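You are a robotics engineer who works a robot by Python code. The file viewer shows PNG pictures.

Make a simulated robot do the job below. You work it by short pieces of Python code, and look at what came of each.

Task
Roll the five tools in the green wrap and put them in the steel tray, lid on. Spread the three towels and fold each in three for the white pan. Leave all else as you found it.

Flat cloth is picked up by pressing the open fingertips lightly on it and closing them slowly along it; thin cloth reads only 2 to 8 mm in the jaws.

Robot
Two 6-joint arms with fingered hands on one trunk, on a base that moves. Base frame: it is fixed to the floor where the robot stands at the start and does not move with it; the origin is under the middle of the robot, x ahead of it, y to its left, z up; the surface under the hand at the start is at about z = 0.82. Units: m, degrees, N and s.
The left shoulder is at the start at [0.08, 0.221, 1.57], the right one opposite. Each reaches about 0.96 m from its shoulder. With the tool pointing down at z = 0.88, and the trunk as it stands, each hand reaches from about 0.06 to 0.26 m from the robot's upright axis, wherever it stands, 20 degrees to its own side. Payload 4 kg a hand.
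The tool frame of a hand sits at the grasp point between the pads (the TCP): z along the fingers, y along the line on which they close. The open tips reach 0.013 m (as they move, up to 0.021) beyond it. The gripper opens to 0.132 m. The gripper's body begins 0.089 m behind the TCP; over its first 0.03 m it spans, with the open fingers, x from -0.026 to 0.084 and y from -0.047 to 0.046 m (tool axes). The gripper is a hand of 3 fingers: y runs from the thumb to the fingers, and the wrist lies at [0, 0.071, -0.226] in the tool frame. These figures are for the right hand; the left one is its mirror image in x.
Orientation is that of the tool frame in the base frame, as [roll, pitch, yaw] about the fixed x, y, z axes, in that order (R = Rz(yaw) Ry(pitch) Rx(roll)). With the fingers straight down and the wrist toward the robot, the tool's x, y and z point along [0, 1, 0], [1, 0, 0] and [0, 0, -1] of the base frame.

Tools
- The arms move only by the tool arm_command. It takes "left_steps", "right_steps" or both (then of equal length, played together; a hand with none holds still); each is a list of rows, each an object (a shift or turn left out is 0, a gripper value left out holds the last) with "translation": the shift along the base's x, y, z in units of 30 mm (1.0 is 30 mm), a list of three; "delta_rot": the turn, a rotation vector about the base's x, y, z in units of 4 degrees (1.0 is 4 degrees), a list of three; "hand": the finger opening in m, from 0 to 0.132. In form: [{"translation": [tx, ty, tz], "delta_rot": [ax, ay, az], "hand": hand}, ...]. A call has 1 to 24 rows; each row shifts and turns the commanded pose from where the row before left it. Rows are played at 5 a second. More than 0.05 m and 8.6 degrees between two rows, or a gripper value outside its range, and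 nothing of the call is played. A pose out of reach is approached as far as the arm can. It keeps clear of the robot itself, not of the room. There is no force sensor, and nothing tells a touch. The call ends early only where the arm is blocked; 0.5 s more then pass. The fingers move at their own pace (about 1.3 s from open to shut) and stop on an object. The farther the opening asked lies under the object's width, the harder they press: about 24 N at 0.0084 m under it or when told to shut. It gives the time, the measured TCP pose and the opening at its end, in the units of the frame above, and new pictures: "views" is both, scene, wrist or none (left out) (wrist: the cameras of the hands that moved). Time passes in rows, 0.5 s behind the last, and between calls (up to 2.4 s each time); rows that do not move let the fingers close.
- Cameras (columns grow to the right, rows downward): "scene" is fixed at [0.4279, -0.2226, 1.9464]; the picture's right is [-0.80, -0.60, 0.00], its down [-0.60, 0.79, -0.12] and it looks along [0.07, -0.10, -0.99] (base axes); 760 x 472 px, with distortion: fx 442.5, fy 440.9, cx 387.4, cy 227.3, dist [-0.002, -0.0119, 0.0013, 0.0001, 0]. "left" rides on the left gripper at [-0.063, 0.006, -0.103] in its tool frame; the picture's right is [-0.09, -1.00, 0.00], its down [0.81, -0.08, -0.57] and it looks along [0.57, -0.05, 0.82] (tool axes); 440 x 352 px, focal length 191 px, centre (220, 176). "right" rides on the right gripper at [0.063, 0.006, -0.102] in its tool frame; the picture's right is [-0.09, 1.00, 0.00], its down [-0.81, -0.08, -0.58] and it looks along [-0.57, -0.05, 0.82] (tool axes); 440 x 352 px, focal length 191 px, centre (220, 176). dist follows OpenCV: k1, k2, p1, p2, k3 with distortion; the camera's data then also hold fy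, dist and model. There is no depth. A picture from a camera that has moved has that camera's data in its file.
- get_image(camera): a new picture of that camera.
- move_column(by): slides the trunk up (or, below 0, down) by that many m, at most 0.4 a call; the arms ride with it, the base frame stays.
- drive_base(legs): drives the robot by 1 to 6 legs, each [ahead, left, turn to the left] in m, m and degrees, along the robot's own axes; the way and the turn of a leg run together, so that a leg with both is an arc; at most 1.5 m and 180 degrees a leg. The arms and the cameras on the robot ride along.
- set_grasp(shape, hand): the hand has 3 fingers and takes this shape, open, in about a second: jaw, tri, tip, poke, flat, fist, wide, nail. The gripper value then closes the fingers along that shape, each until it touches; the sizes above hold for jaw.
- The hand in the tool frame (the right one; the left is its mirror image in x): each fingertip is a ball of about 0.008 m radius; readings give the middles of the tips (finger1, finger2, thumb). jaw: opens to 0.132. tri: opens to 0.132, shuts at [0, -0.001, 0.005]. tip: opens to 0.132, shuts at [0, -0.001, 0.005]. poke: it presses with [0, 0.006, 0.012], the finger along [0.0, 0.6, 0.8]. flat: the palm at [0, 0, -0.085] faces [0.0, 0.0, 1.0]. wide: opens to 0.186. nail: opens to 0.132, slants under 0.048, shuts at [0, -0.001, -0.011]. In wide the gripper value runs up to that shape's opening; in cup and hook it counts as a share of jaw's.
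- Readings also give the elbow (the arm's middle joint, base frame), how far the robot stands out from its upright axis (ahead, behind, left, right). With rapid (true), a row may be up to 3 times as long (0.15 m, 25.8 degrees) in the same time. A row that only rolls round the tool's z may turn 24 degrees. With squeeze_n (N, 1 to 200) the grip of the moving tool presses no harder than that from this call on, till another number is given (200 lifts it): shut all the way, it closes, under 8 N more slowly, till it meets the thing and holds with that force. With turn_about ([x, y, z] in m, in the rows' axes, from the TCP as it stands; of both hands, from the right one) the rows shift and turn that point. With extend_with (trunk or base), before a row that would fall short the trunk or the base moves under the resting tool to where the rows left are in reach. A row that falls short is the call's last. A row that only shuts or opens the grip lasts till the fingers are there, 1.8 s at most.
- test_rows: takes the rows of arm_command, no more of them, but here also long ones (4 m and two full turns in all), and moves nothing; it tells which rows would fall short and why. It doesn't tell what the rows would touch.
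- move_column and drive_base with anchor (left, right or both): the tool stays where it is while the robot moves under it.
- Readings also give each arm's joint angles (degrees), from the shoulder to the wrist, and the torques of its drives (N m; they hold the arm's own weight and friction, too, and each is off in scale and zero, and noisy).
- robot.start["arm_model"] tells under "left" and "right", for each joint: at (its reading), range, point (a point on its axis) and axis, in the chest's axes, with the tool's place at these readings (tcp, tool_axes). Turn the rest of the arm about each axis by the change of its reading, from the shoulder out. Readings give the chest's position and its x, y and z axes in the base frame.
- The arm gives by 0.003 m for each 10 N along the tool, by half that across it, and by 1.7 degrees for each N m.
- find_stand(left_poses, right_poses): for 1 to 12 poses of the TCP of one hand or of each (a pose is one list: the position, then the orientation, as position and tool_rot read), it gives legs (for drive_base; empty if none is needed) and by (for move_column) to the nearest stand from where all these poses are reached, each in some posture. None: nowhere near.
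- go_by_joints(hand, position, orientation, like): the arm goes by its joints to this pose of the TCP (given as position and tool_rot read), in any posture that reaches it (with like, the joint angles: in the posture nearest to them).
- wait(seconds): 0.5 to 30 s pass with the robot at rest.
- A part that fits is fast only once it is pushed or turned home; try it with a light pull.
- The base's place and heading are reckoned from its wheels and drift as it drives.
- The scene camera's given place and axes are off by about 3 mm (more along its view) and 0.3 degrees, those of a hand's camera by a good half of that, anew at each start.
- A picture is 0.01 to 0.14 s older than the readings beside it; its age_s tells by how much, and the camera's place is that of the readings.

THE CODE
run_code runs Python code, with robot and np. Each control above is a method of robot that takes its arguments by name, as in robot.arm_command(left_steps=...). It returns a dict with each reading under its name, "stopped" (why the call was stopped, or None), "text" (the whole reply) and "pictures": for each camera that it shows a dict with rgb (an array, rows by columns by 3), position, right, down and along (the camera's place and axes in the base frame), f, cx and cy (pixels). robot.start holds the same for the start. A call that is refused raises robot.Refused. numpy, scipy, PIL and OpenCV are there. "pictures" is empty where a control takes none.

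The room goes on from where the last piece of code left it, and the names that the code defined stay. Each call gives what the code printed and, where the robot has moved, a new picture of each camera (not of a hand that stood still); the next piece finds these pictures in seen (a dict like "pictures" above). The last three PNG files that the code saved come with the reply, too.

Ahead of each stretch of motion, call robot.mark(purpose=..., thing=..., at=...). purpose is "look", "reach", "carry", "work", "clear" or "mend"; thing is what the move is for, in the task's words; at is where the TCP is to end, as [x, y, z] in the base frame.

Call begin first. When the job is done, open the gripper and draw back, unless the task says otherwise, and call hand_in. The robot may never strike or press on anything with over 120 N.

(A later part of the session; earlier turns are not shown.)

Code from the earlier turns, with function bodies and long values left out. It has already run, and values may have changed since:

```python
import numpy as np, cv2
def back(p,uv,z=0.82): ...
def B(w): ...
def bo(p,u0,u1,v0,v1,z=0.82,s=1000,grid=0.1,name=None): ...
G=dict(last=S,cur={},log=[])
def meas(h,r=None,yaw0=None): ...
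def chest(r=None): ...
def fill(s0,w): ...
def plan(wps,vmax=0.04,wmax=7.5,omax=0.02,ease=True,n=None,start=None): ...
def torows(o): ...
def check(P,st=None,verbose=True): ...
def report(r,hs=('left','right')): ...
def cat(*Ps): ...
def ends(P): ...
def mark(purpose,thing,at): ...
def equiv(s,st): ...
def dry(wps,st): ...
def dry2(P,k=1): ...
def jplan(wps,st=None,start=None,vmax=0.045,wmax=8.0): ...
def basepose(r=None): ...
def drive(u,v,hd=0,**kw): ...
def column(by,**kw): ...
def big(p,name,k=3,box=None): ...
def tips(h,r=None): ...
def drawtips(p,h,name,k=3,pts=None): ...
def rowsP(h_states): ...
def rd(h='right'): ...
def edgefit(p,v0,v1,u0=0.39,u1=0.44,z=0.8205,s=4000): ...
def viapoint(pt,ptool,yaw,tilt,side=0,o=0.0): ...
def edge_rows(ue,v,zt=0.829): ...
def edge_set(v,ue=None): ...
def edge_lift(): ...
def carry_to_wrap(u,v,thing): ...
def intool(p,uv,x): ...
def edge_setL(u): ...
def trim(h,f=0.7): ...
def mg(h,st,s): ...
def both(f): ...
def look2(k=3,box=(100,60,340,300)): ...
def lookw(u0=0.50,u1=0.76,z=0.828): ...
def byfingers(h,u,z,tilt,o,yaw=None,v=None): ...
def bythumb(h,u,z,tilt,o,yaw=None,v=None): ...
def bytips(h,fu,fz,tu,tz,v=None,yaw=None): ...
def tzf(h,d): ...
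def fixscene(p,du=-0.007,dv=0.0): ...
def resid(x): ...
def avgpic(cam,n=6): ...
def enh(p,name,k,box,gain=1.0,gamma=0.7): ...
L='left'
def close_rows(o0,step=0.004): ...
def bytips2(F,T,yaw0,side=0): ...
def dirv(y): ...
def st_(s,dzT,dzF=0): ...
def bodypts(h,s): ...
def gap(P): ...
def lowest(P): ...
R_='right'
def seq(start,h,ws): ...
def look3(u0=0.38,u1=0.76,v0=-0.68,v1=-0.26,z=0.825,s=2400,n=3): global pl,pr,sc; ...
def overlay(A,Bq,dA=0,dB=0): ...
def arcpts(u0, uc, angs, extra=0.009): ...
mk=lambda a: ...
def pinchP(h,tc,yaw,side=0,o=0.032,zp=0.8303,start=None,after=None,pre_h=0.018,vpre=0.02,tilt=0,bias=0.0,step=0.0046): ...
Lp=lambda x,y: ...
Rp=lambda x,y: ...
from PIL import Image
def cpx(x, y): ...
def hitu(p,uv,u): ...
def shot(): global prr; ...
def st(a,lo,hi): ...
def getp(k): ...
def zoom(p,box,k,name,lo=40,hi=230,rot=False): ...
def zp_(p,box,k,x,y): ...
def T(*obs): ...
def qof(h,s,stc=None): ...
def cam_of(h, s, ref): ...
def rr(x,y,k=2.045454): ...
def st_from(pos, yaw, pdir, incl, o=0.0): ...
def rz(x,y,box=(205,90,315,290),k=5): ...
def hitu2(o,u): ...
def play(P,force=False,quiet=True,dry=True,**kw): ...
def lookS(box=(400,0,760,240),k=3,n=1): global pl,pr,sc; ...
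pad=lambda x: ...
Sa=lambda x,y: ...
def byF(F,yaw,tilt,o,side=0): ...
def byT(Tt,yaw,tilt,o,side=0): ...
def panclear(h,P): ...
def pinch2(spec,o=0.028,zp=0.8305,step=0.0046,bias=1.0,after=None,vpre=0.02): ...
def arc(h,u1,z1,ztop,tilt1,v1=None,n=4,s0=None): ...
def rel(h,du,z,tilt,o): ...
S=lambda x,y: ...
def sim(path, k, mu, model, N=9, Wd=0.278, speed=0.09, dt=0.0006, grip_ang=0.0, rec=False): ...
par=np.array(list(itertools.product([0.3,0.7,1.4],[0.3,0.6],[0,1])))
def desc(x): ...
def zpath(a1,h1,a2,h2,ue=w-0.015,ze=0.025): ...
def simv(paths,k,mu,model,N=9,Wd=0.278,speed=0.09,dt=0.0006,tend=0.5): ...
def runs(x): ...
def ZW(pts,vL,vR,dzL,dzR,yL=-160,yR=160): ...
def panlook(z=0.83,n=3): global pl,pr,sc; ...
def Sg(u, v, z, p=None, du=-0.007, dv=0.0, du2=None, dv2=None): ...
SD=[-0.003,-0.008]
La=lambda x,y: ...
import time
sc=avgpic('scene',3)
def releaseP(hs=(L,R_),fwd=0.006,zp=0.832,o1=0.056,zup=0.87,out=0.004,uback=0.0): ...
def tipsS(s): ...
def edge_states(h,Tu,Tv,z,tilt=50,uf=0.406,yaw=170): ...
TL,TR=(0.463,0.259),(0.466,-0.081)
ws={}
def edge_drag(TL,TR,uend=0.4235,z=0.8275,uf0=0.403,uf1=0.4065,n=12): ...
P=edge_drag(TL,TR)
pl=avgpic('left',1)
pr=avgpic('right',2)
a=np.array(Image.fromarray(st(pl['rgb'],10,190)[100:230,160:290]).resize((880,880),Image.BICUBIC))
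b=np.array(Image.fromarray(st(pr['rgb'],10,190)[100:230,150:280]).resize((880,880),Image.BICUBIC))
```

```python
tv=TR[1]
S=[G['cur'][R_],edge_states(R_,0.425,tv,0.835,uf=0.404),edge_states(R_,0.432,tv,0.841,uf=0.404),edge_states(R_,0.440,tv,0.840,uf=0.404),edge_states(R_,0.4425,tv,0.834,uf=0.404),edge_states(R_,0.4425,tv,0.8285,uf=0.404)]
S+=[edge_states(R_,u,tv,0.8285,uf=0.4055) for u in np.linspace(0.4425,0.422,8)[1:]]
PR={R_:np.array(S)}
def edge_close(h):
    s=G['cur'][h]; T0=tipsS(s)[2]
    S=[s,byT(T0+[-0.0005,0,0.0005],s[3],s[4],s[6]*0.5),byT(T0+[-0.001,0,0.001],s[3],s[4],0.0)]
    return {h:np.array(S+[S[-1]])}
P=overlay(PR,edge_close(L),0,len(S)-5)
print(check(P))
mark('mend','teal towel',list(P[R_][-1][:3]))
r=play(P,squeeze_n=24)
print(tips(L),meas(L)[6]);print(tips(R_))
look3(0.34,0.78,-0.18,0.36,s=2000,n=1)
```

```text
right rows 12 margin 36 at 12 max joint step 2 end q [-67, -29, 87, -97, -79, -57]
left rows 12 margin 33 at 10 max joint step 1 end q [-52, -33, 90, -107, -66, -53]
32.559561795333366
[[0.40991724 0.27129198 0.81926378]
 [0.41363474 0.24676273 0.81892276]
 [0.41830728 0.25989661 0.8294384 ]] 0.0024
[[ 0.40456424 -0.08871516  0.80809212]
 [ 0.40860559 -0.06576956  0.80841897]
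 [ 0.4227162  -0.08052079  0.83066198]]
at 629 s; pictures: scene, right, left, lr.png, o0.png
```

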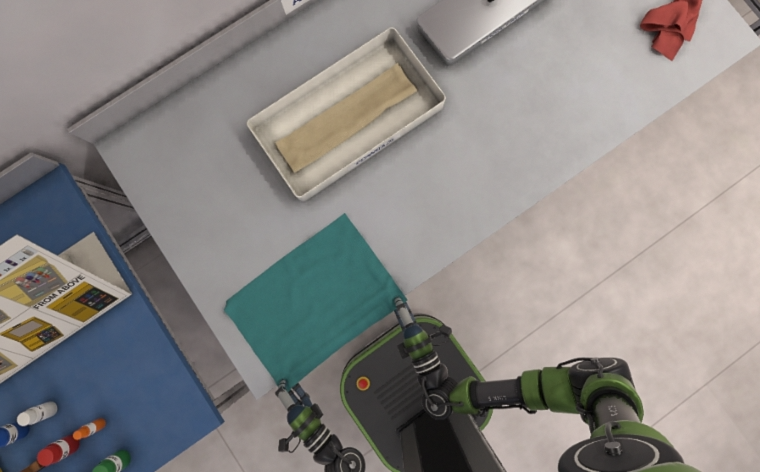

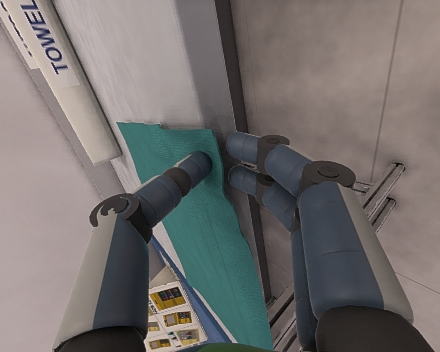

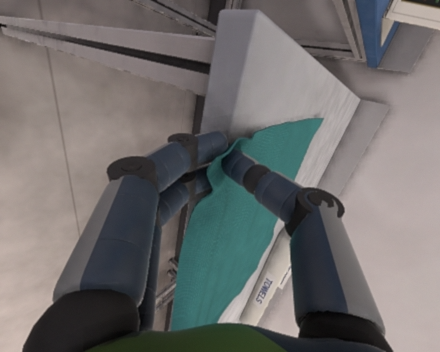

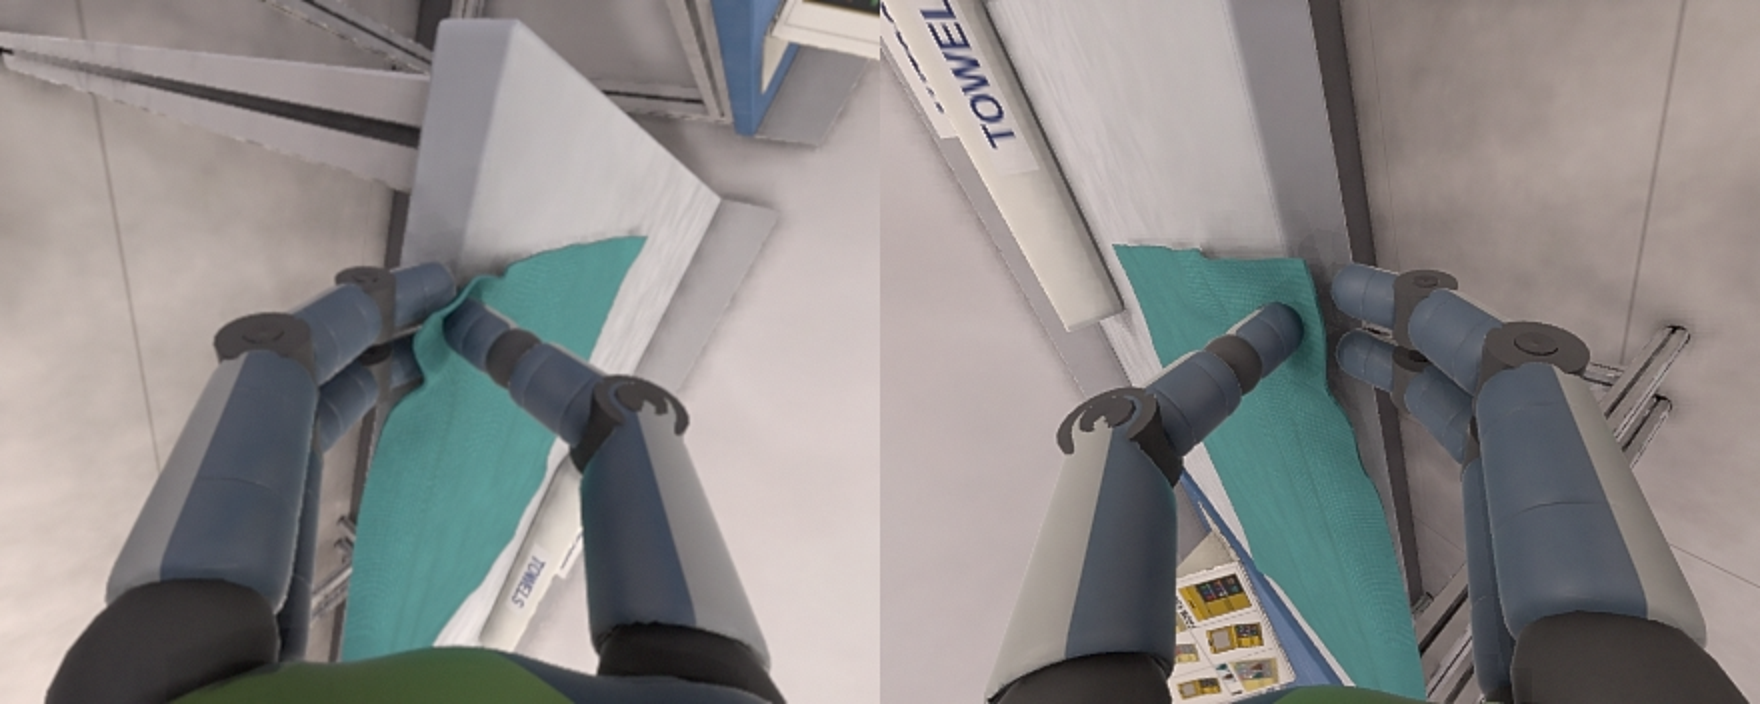

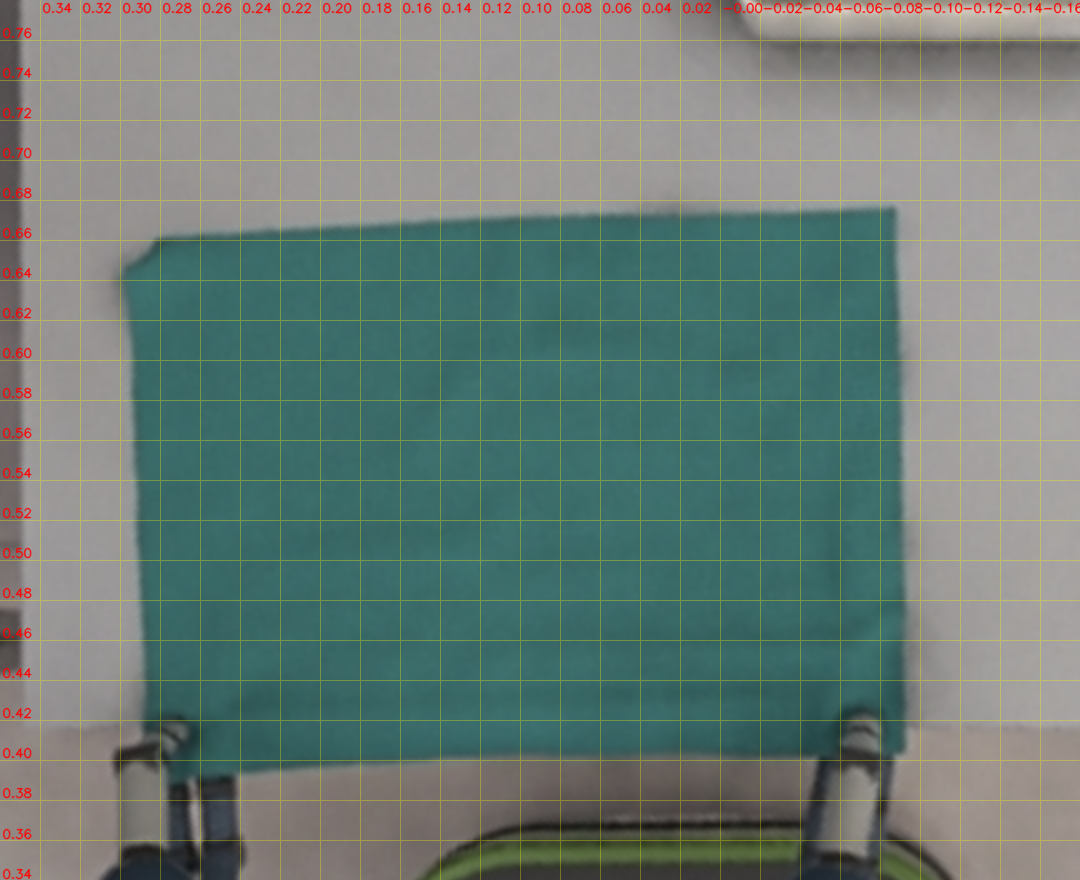

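```python
s=G['cur'][R_]
S=[s,s+np.r_[-0.001,0,0.008,0,0,0,0],byT([0.423,tv,0.848],170,50,0.02),byT([0.432,tv,0.853],170,50,0.034),edge_states(R_,0.443,tv,0.849,uf=0.404),edge_states(R_,0.444,tv,0.840,uf=0.404),edge_states(R_,0.444,tv,0.832,uf=0.404),edge_states(R_,0.444,tv,0.8275,uf=0.404)]
mark('mend','teal towel',list(S[-1][:3]))
r=play({R_:np.array(S)},squeeze_n=24)
print(tips(R_))
p0=avgpic('right',1); s0_=avgpic('scene',2)
Image.fromarray(st(p0['rgb'],10,190)[100:230,130:300]).resize((1150,880),Image.BICUBIC).save('a.png')
Image.fromarray(bo(fixscene(s0_,*SD),0.36,0.72,-0.18,0.12,z=0.823,s=2500,grid=0.02)).save('o0.png')
```

```text
[[ 0.40309425 -0.08464725  0.77972999]
 [ 0.40712595 -0.06159772  0.77991666]
 [ 0.44375867 -0.08017453  0.82922554]]
at 631 s; pictures: scene, right, a.png, o0.png
```

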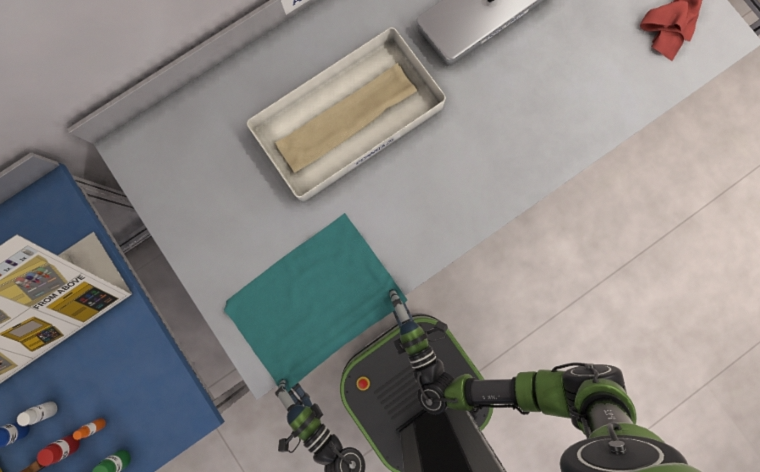

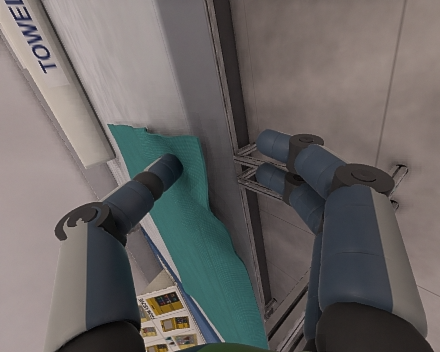

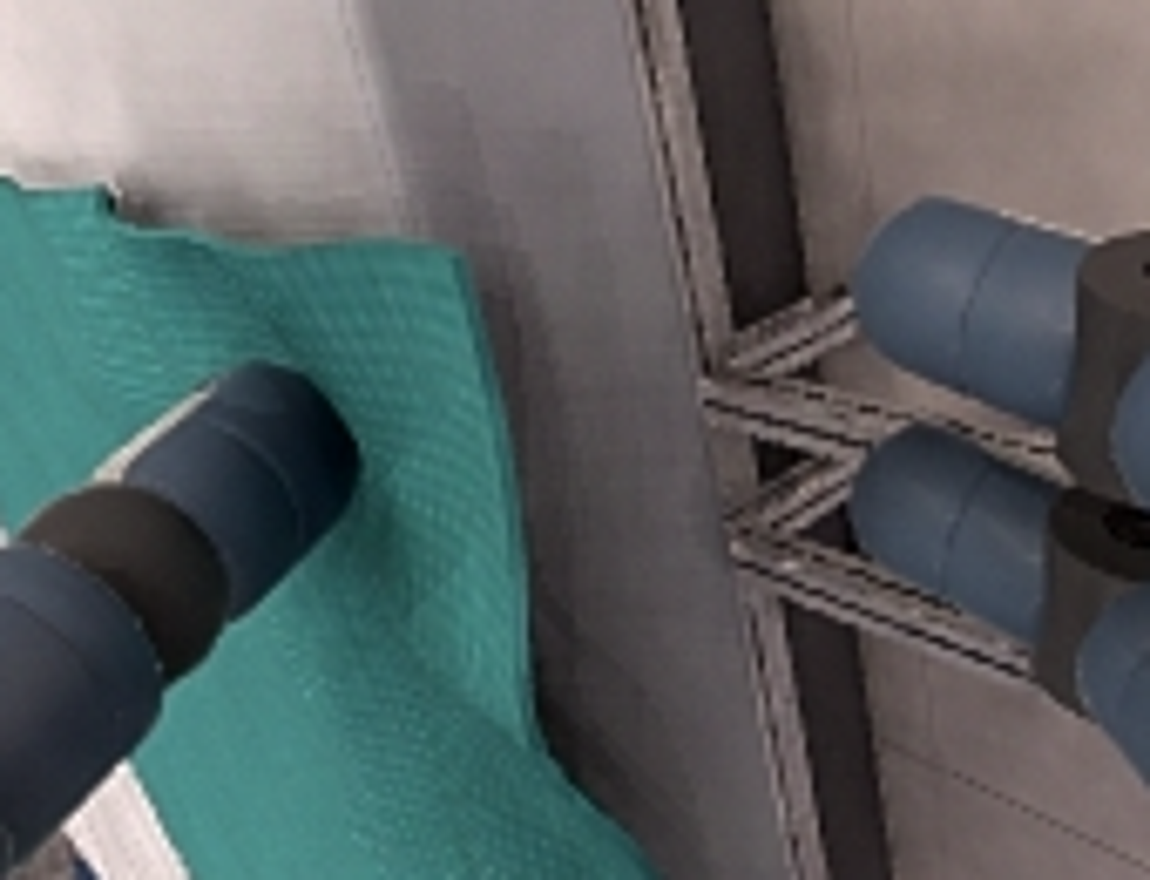

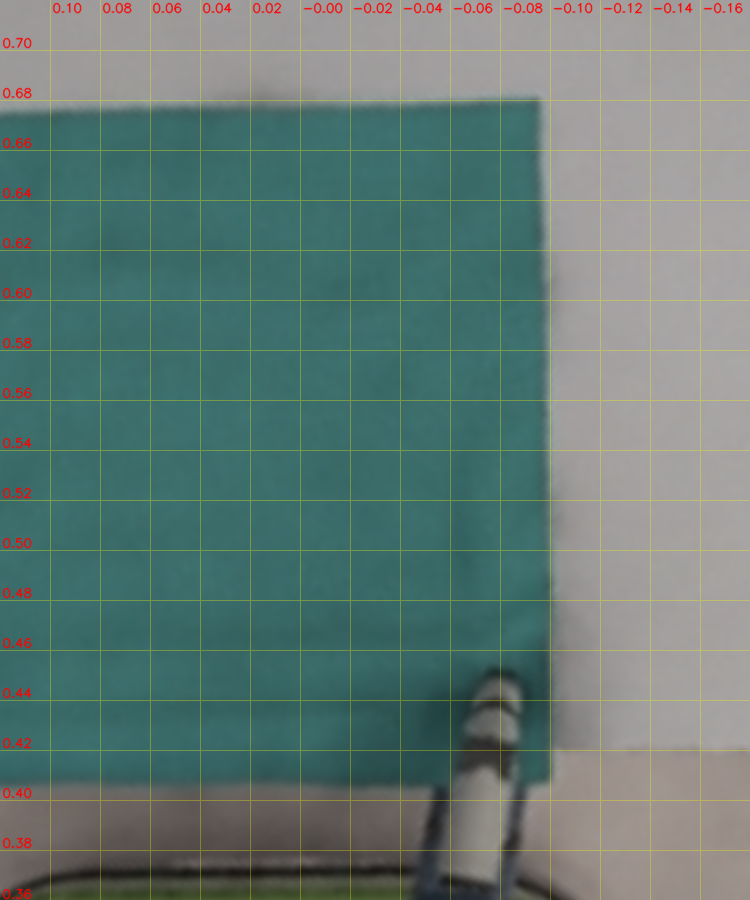

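```python
S=[G['cur'][R_]]+[edge_states(R_,u,tv,0.8275,uf=0.405) for u in np.linspace(0.444,0.427,7)[1:]]
mark('reach','teal towel',list(S[-1][:3]))
r=play({R_:np.array(S)},squeeze_n=24)
print(tips(R_))
p0=avgpic('right',1); s0_=avgpic('scene',2)
Image.fromarray(st(p0['rgb'],10,190)[100:230,130:300]).resize((1150,880),Image.BICUBIC).save('a.png')
Image.fromarray(bo(fixscene(s0_,*SD),0.36,0.72,-0.18,0.34,z=0.823,s=2500,grid=0.02)).save('o0.png')
```

```text
[[ 0.4066712  -0.09045171  0.81073241]
 [ 0.40958002 -0.06690112  0.81114315]
 [ 0.42222734 -0.08093595  0.82871981]]
at 634 s; pictures: scene, right, a.png, o0.png
```

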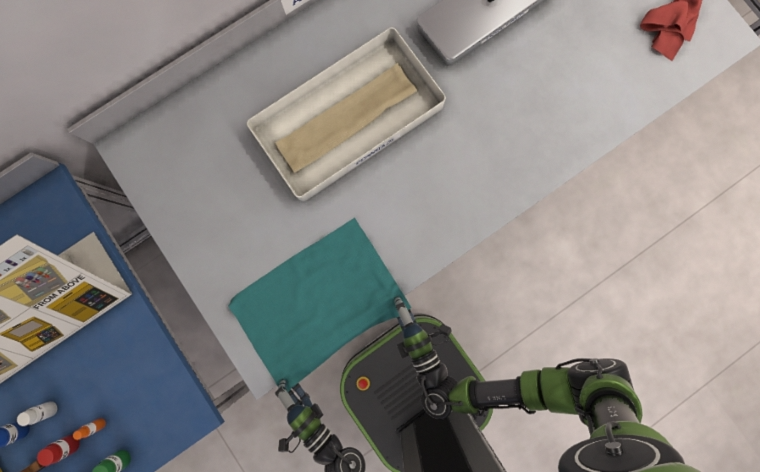

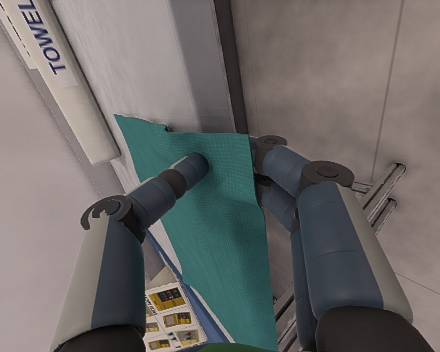

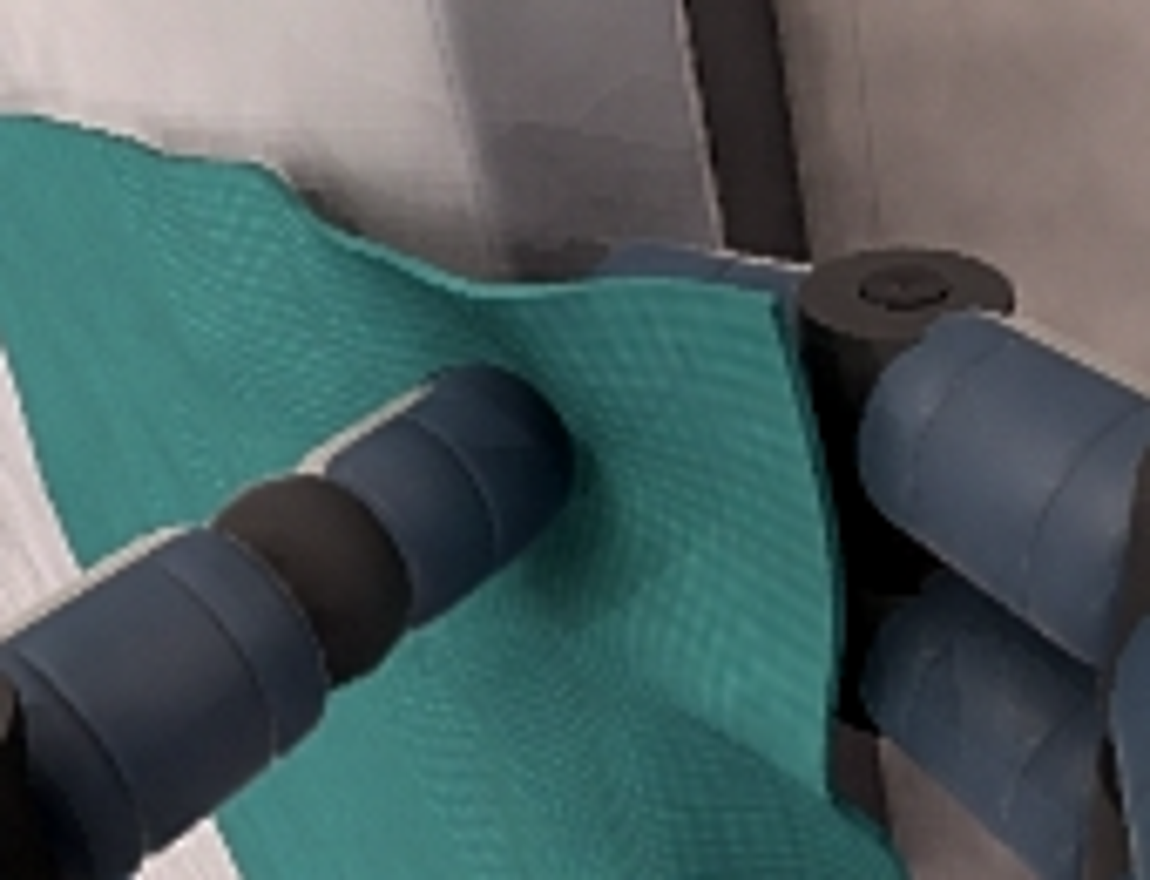

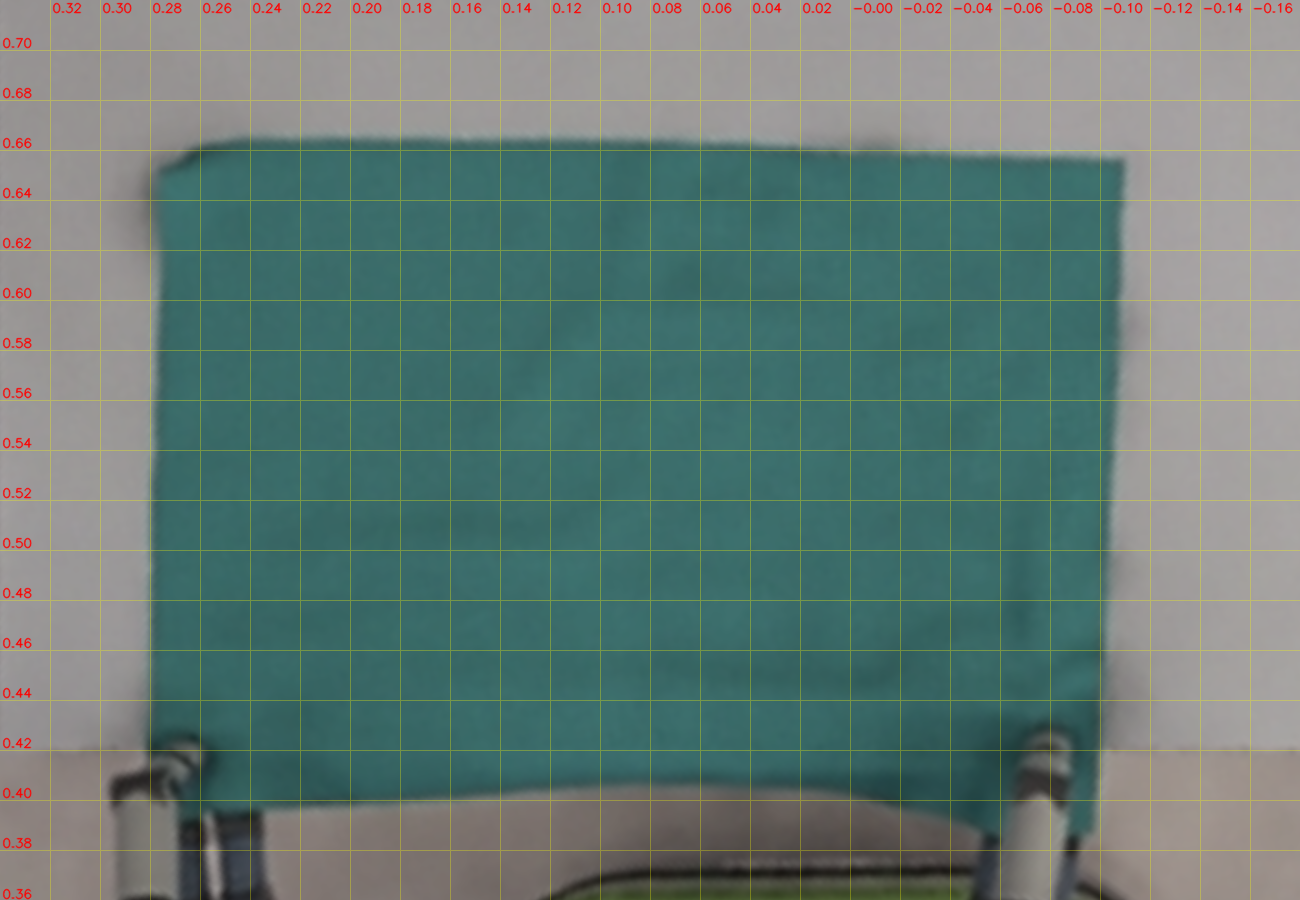

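```python
s=G['cur'][R_]
S=[s,byT([0.4225,tv,0.8285],170,50,0.009),byT([0.4205,tv,0.8295],170,50,0.003),byT([0.420,tv,0.830],170,50,0.0)];S.append(S[-1])
PR={R_:np.array(S),L:np.repeat(G['cur'][L][None],len(S),0)}
e=ends(PR)
P2=plan({h:[dict(z=e[h][2]+0.02),dict(u=0.425,z=0.90,tilt=45)] for h in (L,R_)},vmax=[0.008,0.016],start=e)
P=cat(PR,P2); print(check(P))
mark('carry','teal towel',list(P[R_][-1][:3]))
r=play(P,squeeze_n=24)
print(meas(L),meas(R_)); print(r['left_fingertips'],r['right_fingertips'])
look3(0.34,0.78,-0.18,0.36,s=2000,n=1)
```

```text
right rows 12 margin 31 at 12 max joint step 4 end q [-57, -35, 109, -91, -67, -74]
left rows 12 margin 26 at 12 max joint step 5 end q [-42, -40, 110, -99, -52, -69]
26.39735371021311
[   0.42387518    0.25949405    0.9001     -169.71075524   45.39991151   -0.14241894    0.0007    ] [  0.424737    -0.07979348   0.8994     170.18925078  45.19964849  -0.28383404   0.0044    ]
[[-0.0122, 0.0046, 0.0038], [0.0118, 0.0044, 0.0039], [-0.0003, -0.006, 0.002]] [[0.0115, 0.0041, 0.0026], [-0.0111, 0.0034, 0.0032], [0.0002, -0.0057, 0.0009]]
at 638 s; pictures: scene, right, left, lr.png, o0.png
```

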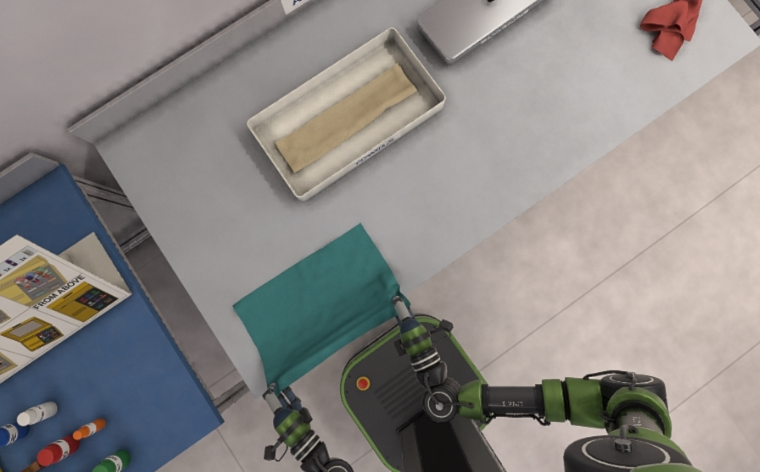

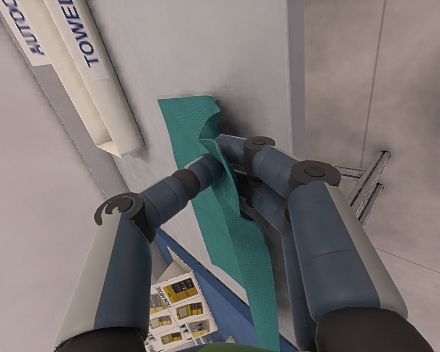

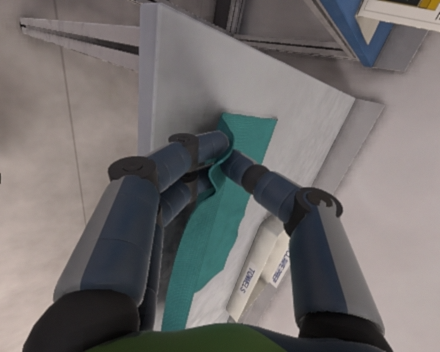

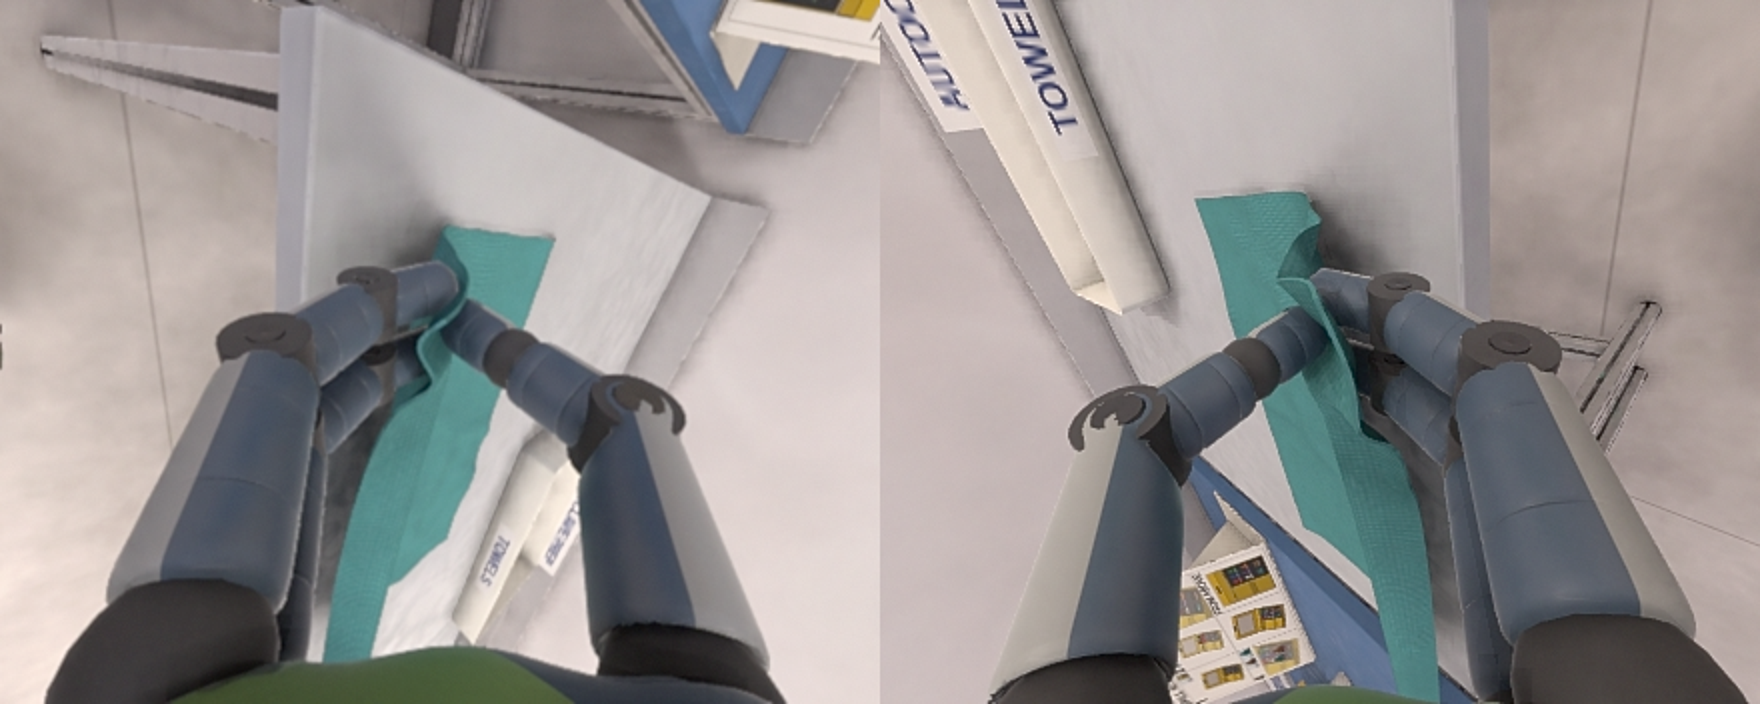

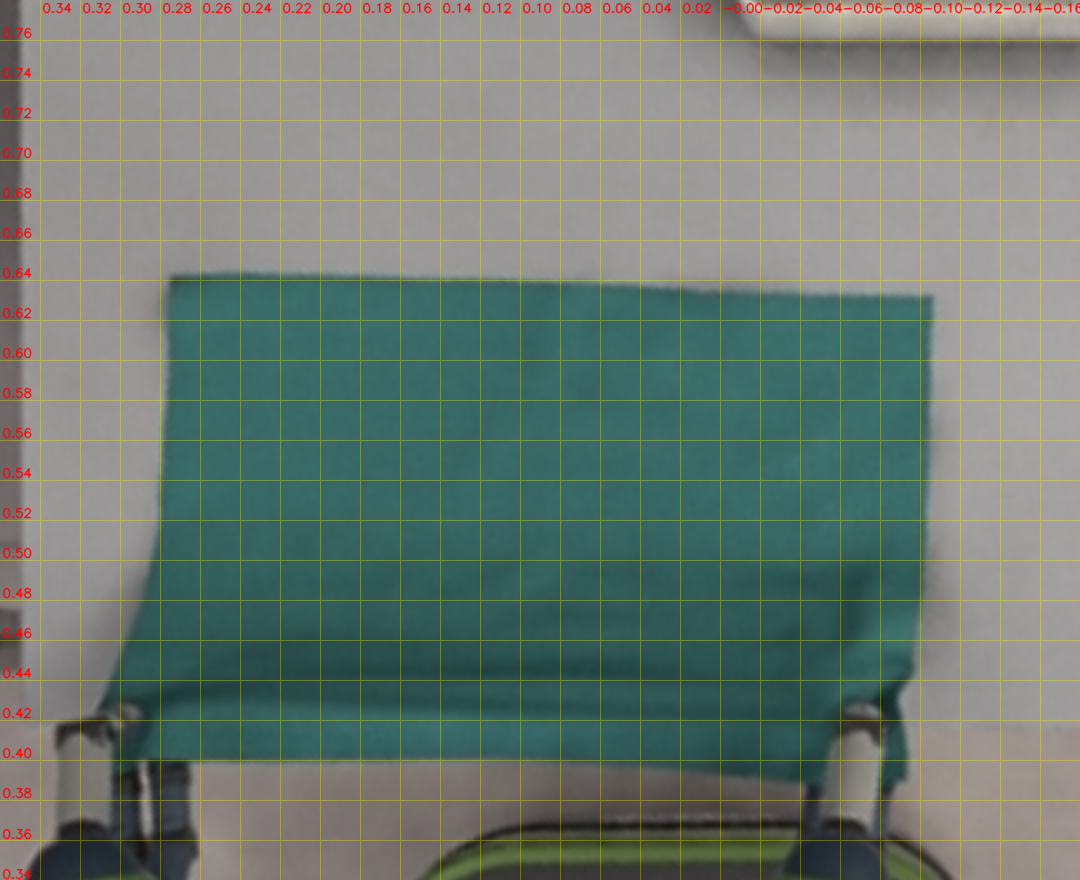

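```python
pts=[(0.46,0.985,38,168,0.0),(0.54,1.06,30,165,-0.005),(0.60,1.11,25,162,-0.015),(0.63,1.17,22,160,-0.033)]
P=plan({L:[[u,0.259+dv,z+0.0,-y,t,0,0] for u,z,t,y,dv in pts],R_:[[u,-0.080+dv,z-0.008*min(1,(z-0.9)/0.15),y,t,0,0] for u,z,t,y,dv in pts]},vmax=0.03)
print(check(P),len(P[L]))
mark('carry','teal towel',list(P[R_][-1][:3]))
r=play(P,squeeze_n=24)
print(meas(L),meas(R_)); print(r['left_fingertips'],r['right_fingertips'])
lookS(box=(140,140,380,340),k=5,n=1)
```

```text
left rows 13 margin 13 at 7 max joint step 13 end q [-19, 12, 128, -33, -85, -157]
right rows 13 margin 14 at 13 max joint step 10 end q [-14, 10, 129, -30, -84, -158]
12.745718961790601 14
[   0.62881691    0.22810395    1.1693     -159.84934642   21.7999651    -0.10770222    0.0007    ] [  0.63027052  -0.11330485   1.1624     159.8310533   21.99996474   0.10785346   0.0044    ]
[[-0.0122, 0.0046, 0.0038], [0.0118, 0.0044, 0.0039], [-0.0003, -0.006, 0.002]] [[0.0115, 0.0041, 0.0026], [-0.0111, 0.0034, 0.0032], [0.0002, -0.0057, 0.0009]]
at 644 s; pictures: scene, right, left, lr.png, a.png
```

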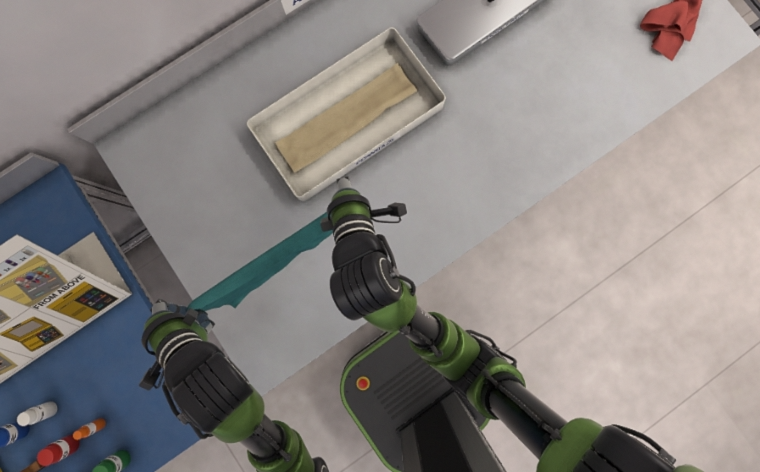

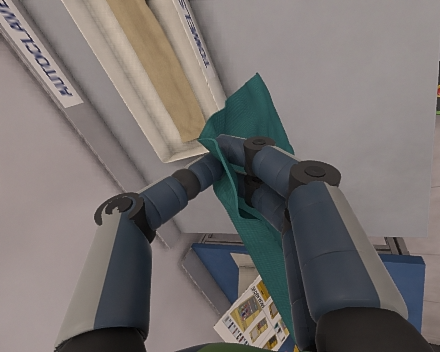

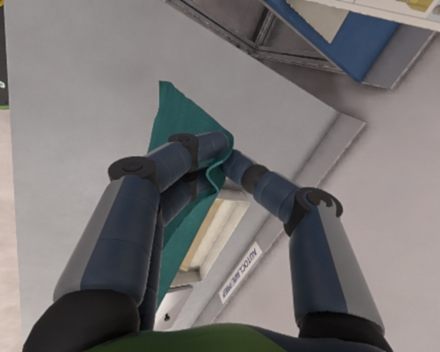

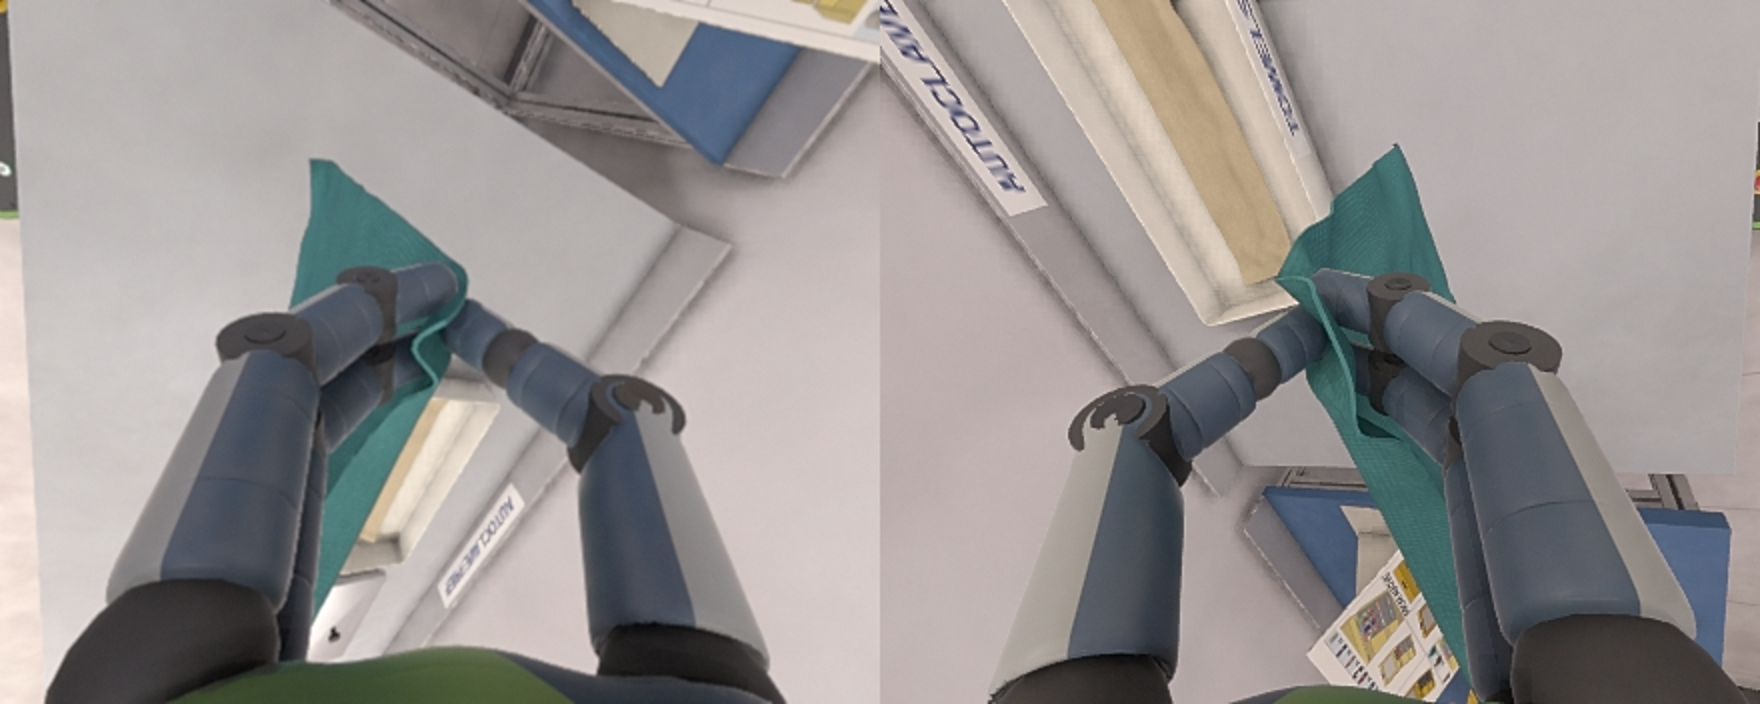

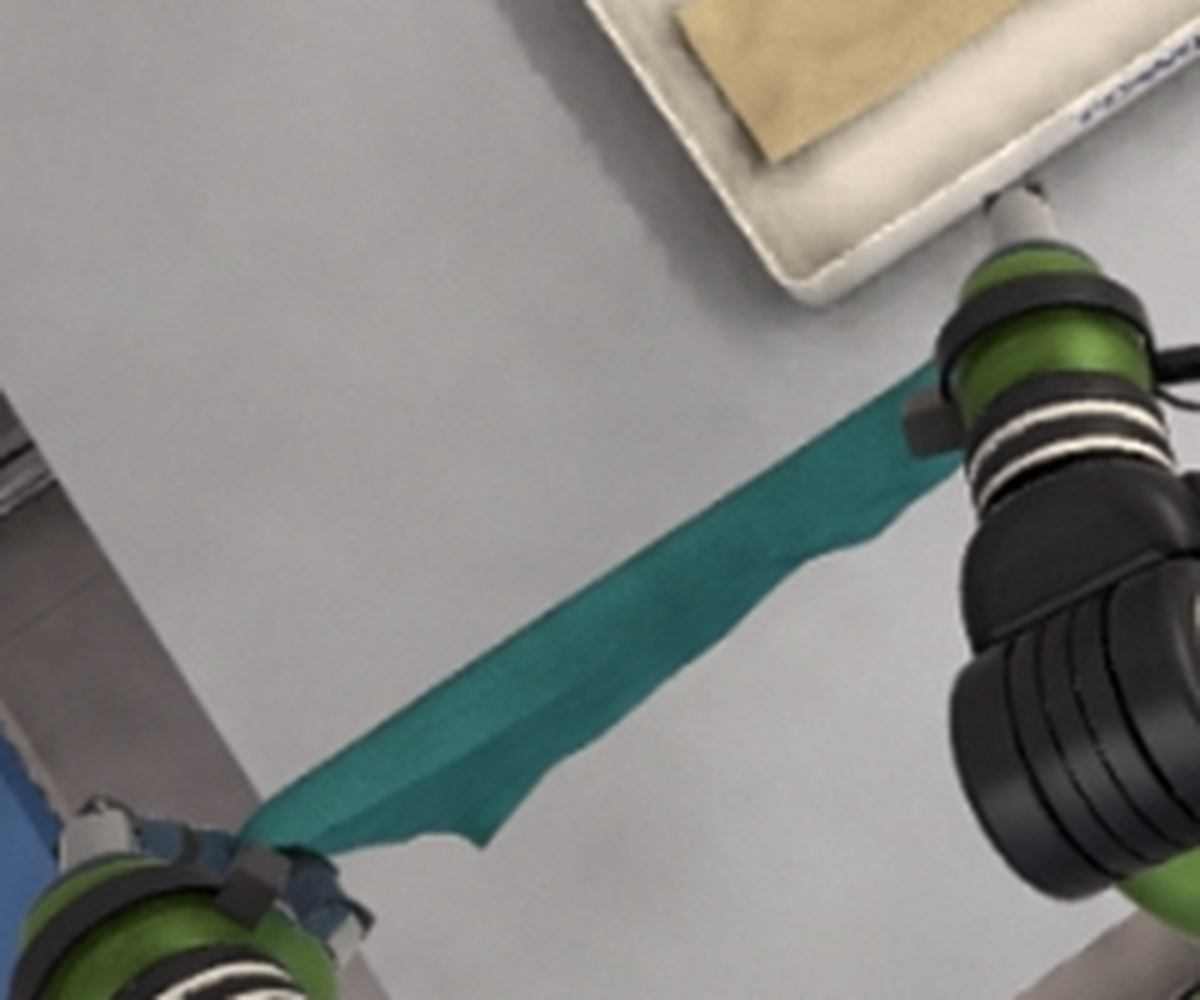

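```python
box=(140,140,380,340)
print(T(Lp(309,158),zp_(fixscene(sc,*SD),box,5,486,848)))
print([np.round(hitu2(Rp(1397,144),u),3) for u in (0.62,0.63,0.64)])
t0=time.time()
def mk(a,z1,b,z2,zend=0.028,xe=0.052):
    return [(0.0,0.262),(0.010,0.245),(a*0.6,0.205+(z1-0.175)*0.5),(a,z1),((a+b)/2,(z1+z2)/2+0.002),(b,z2),(0.012,0.066),(0.038,0.05),(xe,zend)]
cands=[(a,z1,b,z2) for a in (0.065,0.08,0.095) for z1 in (0.165,0.177) for b in (-0.035,-0.02,-0.005) for z2 in (0.066,0.076)]
paths=[mk(*c) for c in cands for p in par]
pp=np.tile(par,(len(cands),1))
X=simv(paths,pp[:,0],pp[:,1],pp[:,2],N=8,Wd=0.245)
X=X.reshape(len(cands),len(par),9,2)
for c,x in zip(cands,X):
    rs=[runs(y) for y in x]
    print(c,sum(r=='332' for r in rs),' '.join(rs),np.round(np.median(x[:,[8,5,2],0],0),3))
print(time.time()-t0)
```

```text
(array([0.6169, 0.2307, 0.927 ]), array([0.0003, 0.0003]))
[array([ 0.62 , -0.146,  1.054]), array([ 0.63 , -0.144,  1.014]), array([ 0.64 , -0.143,  0.976])]
(0.065, 0.165, -0.035, 0.066) 12 332 332 332 332 332 332 332 332 332 332 332 332 [-0.001  0.091 -0.001]
(0.065, 0.165, -0.035, 0.076) 12 332 332 332 332 332 332 332 332 332 332 332 332 [-0.003  0.088 -0.003]
(0.065, 0.165, -0.02, 0.066) 11 332 332 332 332 332 332 332 332 431 332 332 332 [-0.001  0.091 -0.001]
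(0.065, 0.165, -0.02, 0.076) 12 332 332 332 332 332 332 332 332 332 332 332 332 [-0.001  0.091 -0.001]
(0.065, 0.165, -0.005, 0.066) 9 332 332 332 332 332 332 332 332 431 431 431 332 [-0.001  0.091  0.001]
(0.065, 0.165, -0.005, 0.076) 9 332 332 332 332 332 332 332 332 431 341 431 332 [-0.001  0.091  0.001]
(0.065, 0.177, -0.035, 0.066) 10 11222 233 332 332 332 332 332 332 332 332 332 332 [-0.001  0.091 -0.001]
(0.065, 0.177, -0.035, 0.076) 10 11222 233 332 332 332 332 332 332 332 332 332 332 [-0.002  0.088 -0.002]
(0.065, 0.177, -0.02, 0.066) 9 11222 233 332 332 332 332 332 332 431 332 332 332 [-0.     0.091  0.001]
(0.065, 0.177, -0.02, 0.076) 10 11222 233 332 332 332 332 332 332 332 332 332 332 [0.   0.09 0.  ]
(0.065, 0.177, -0.005, 0.066) 8 11222 233 332 332 332 332 332 332 431 332 431 332 [-0.001  0.09   0.005]
(0.065, 0.177, -0.005, 0.076) 8 11222 233 332 332 332 332 332 332 431 332 431 332 [-0.001  0.091  0.002]
(0.08, 0.165, -0.035, 0.066) 11 332 332 11123 332 332 332 332 332 332 332 332 332 [-0.001  0.09  -0.001]
(0.08, 0.165, -0.035, 0.076) 11 332 332 11123 332 332 332 332 332 332 332 332 332 [-0.002  0.089 -0.002]
(0.08, 0.165, -0.02, 0.066) 11 332 332 11222 332 332 332 332 332 332 332 332 332 [-0.001  0.091  0.   ]
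(0.08, 0.165, -0.02, 0.076) 11 332 332 11231 332 332 332 332 332 332 332 332 332 [-0.001  0.091 -0.   ]
(0.08, 0.165, -0.005, 0.066) 7 332 332 11231 332 332 332 332 332 431 431 431 431 [0.    0.091 0.014]
(0.08, 0.165, -0.005, 0.076) 7 332 332 11231 332 332 332 332 332 431 431 431 341 [-0.     0.091  0.013]
(0.08, 0.177, -0.035, 0.066) 12 332 332 332 332 332 332 332 332 332 332 332 332 [-0.001  0.091 -0.001]
(0.08, 0.177, -0.035, 0.076) 11 332 332 332 242 332 332 332 332 332 332 332 332 [-0.002  0.09  -0.002]
(0.08, 0.177, -0.02, 0.066) 12 332 332 332 332 332 332 332 332 332 332 332 332 [-0.     0.091  0.   ]
(0.08, 0.177, -0.02, 0.076) 12 332 332 332 332 332 332 332 332 332 332 332 332 [0.001 0.093 0.001]
(0.08, 0.177, -0.005, 0.066) 8 332 332 332 332 332 332 332 332 431 431 431 431 [0.    0.092 0.014]
(0.08, 0.177, -0.005, 0.076) 10 332 332 332 332 332 332 332 332 431 332 431 332 [-0.     0.092  0.008]
(0.095, 0.165, -0.035, 0.066) 12 332 332 332 332 332 332 332 332 332 332 332 332 [-0.001  0.091 -0.001]
(0.095, 0.165, -0.035, 0.076) 12 332 332 332 332 332 332 332 332 332 332 332 332 [-0.005  0.087 -0.003]
(0.095, 0.165, -0.02, 0.066) 12 332 332 332 332 332 332 332 332 332 332 332 332 [-0.     0.092  0.002]
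(0.095, 0.165, -0.02, 0.076) 12 332 332 332 332 332 332 332 332 332 332 332 332 [-0.001  0.091 -0.   ]
(0.095, 0.165, -0.005, 0.066) 8 332 332 332 332 332 332 332 332 431 431 431 431 [0.001 0.092 0.015]
(0.095, 0.165, -0.005, 0.076) 8 332 332 332 332 332 332 332 332 431 431 431 431 [0.    0.092 0.014]
(0.095, 0.177, -0.035, 0.066) 12 332 332 332 332 332 332 332 332 332 332 332 332 [-0.001  0.091 -0.001]
(0.095, 0.177, -0.035, 0.076) 12 332 332 332 332 332 332 332 332 332 332 332 332 [-0.003  0.089 -0.002]
(0.095, 0.177, -0.02, 0.066) 12 332 332 332 332 332 332 332 332 332 332 332 332 [-0.     0.092  0.001]
(0.095, 0.177, -0.02, 0.076) 12 332 332 332 332 332 332 332 332 332 332 332 332 [-0.     0.092  0.   ]
(0.095, 0.177, -0.005, 0.066) 8 332 332 332 332 332 332 332 332 431 431 431 431 [0.001 0.093 0.014]
(0.095, 0.177, -0.005, 0.076) 8 332 332 332 332 332 332 332 332 431 431 431 431 [0.    0.092 0.014]
8.819592475891113
at 644 s; pictures: none, as the robot has not moved
```

```python
mark('carry','teal towel',[0.76,-0.414,1.162])
r=drive(0.205,-0.24,0)
print(meas(L),meas(R_))
panlook(z=0.835,n=1)
```

```text
base [ 0.206 -0.239  0.191] stopped None t 647.2
[   0.76772692   -0.07834661    1.1699     -160.24954901   21.89996492   -0.10777762    0.0007    ] [  0.76421864  -0.41907017   1.1625     159.35004494  22.09996456  -0.10792973   0.0044    ]
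at 648 s; pictures: scene, right, left, lr.png, a.png, a2.png
```

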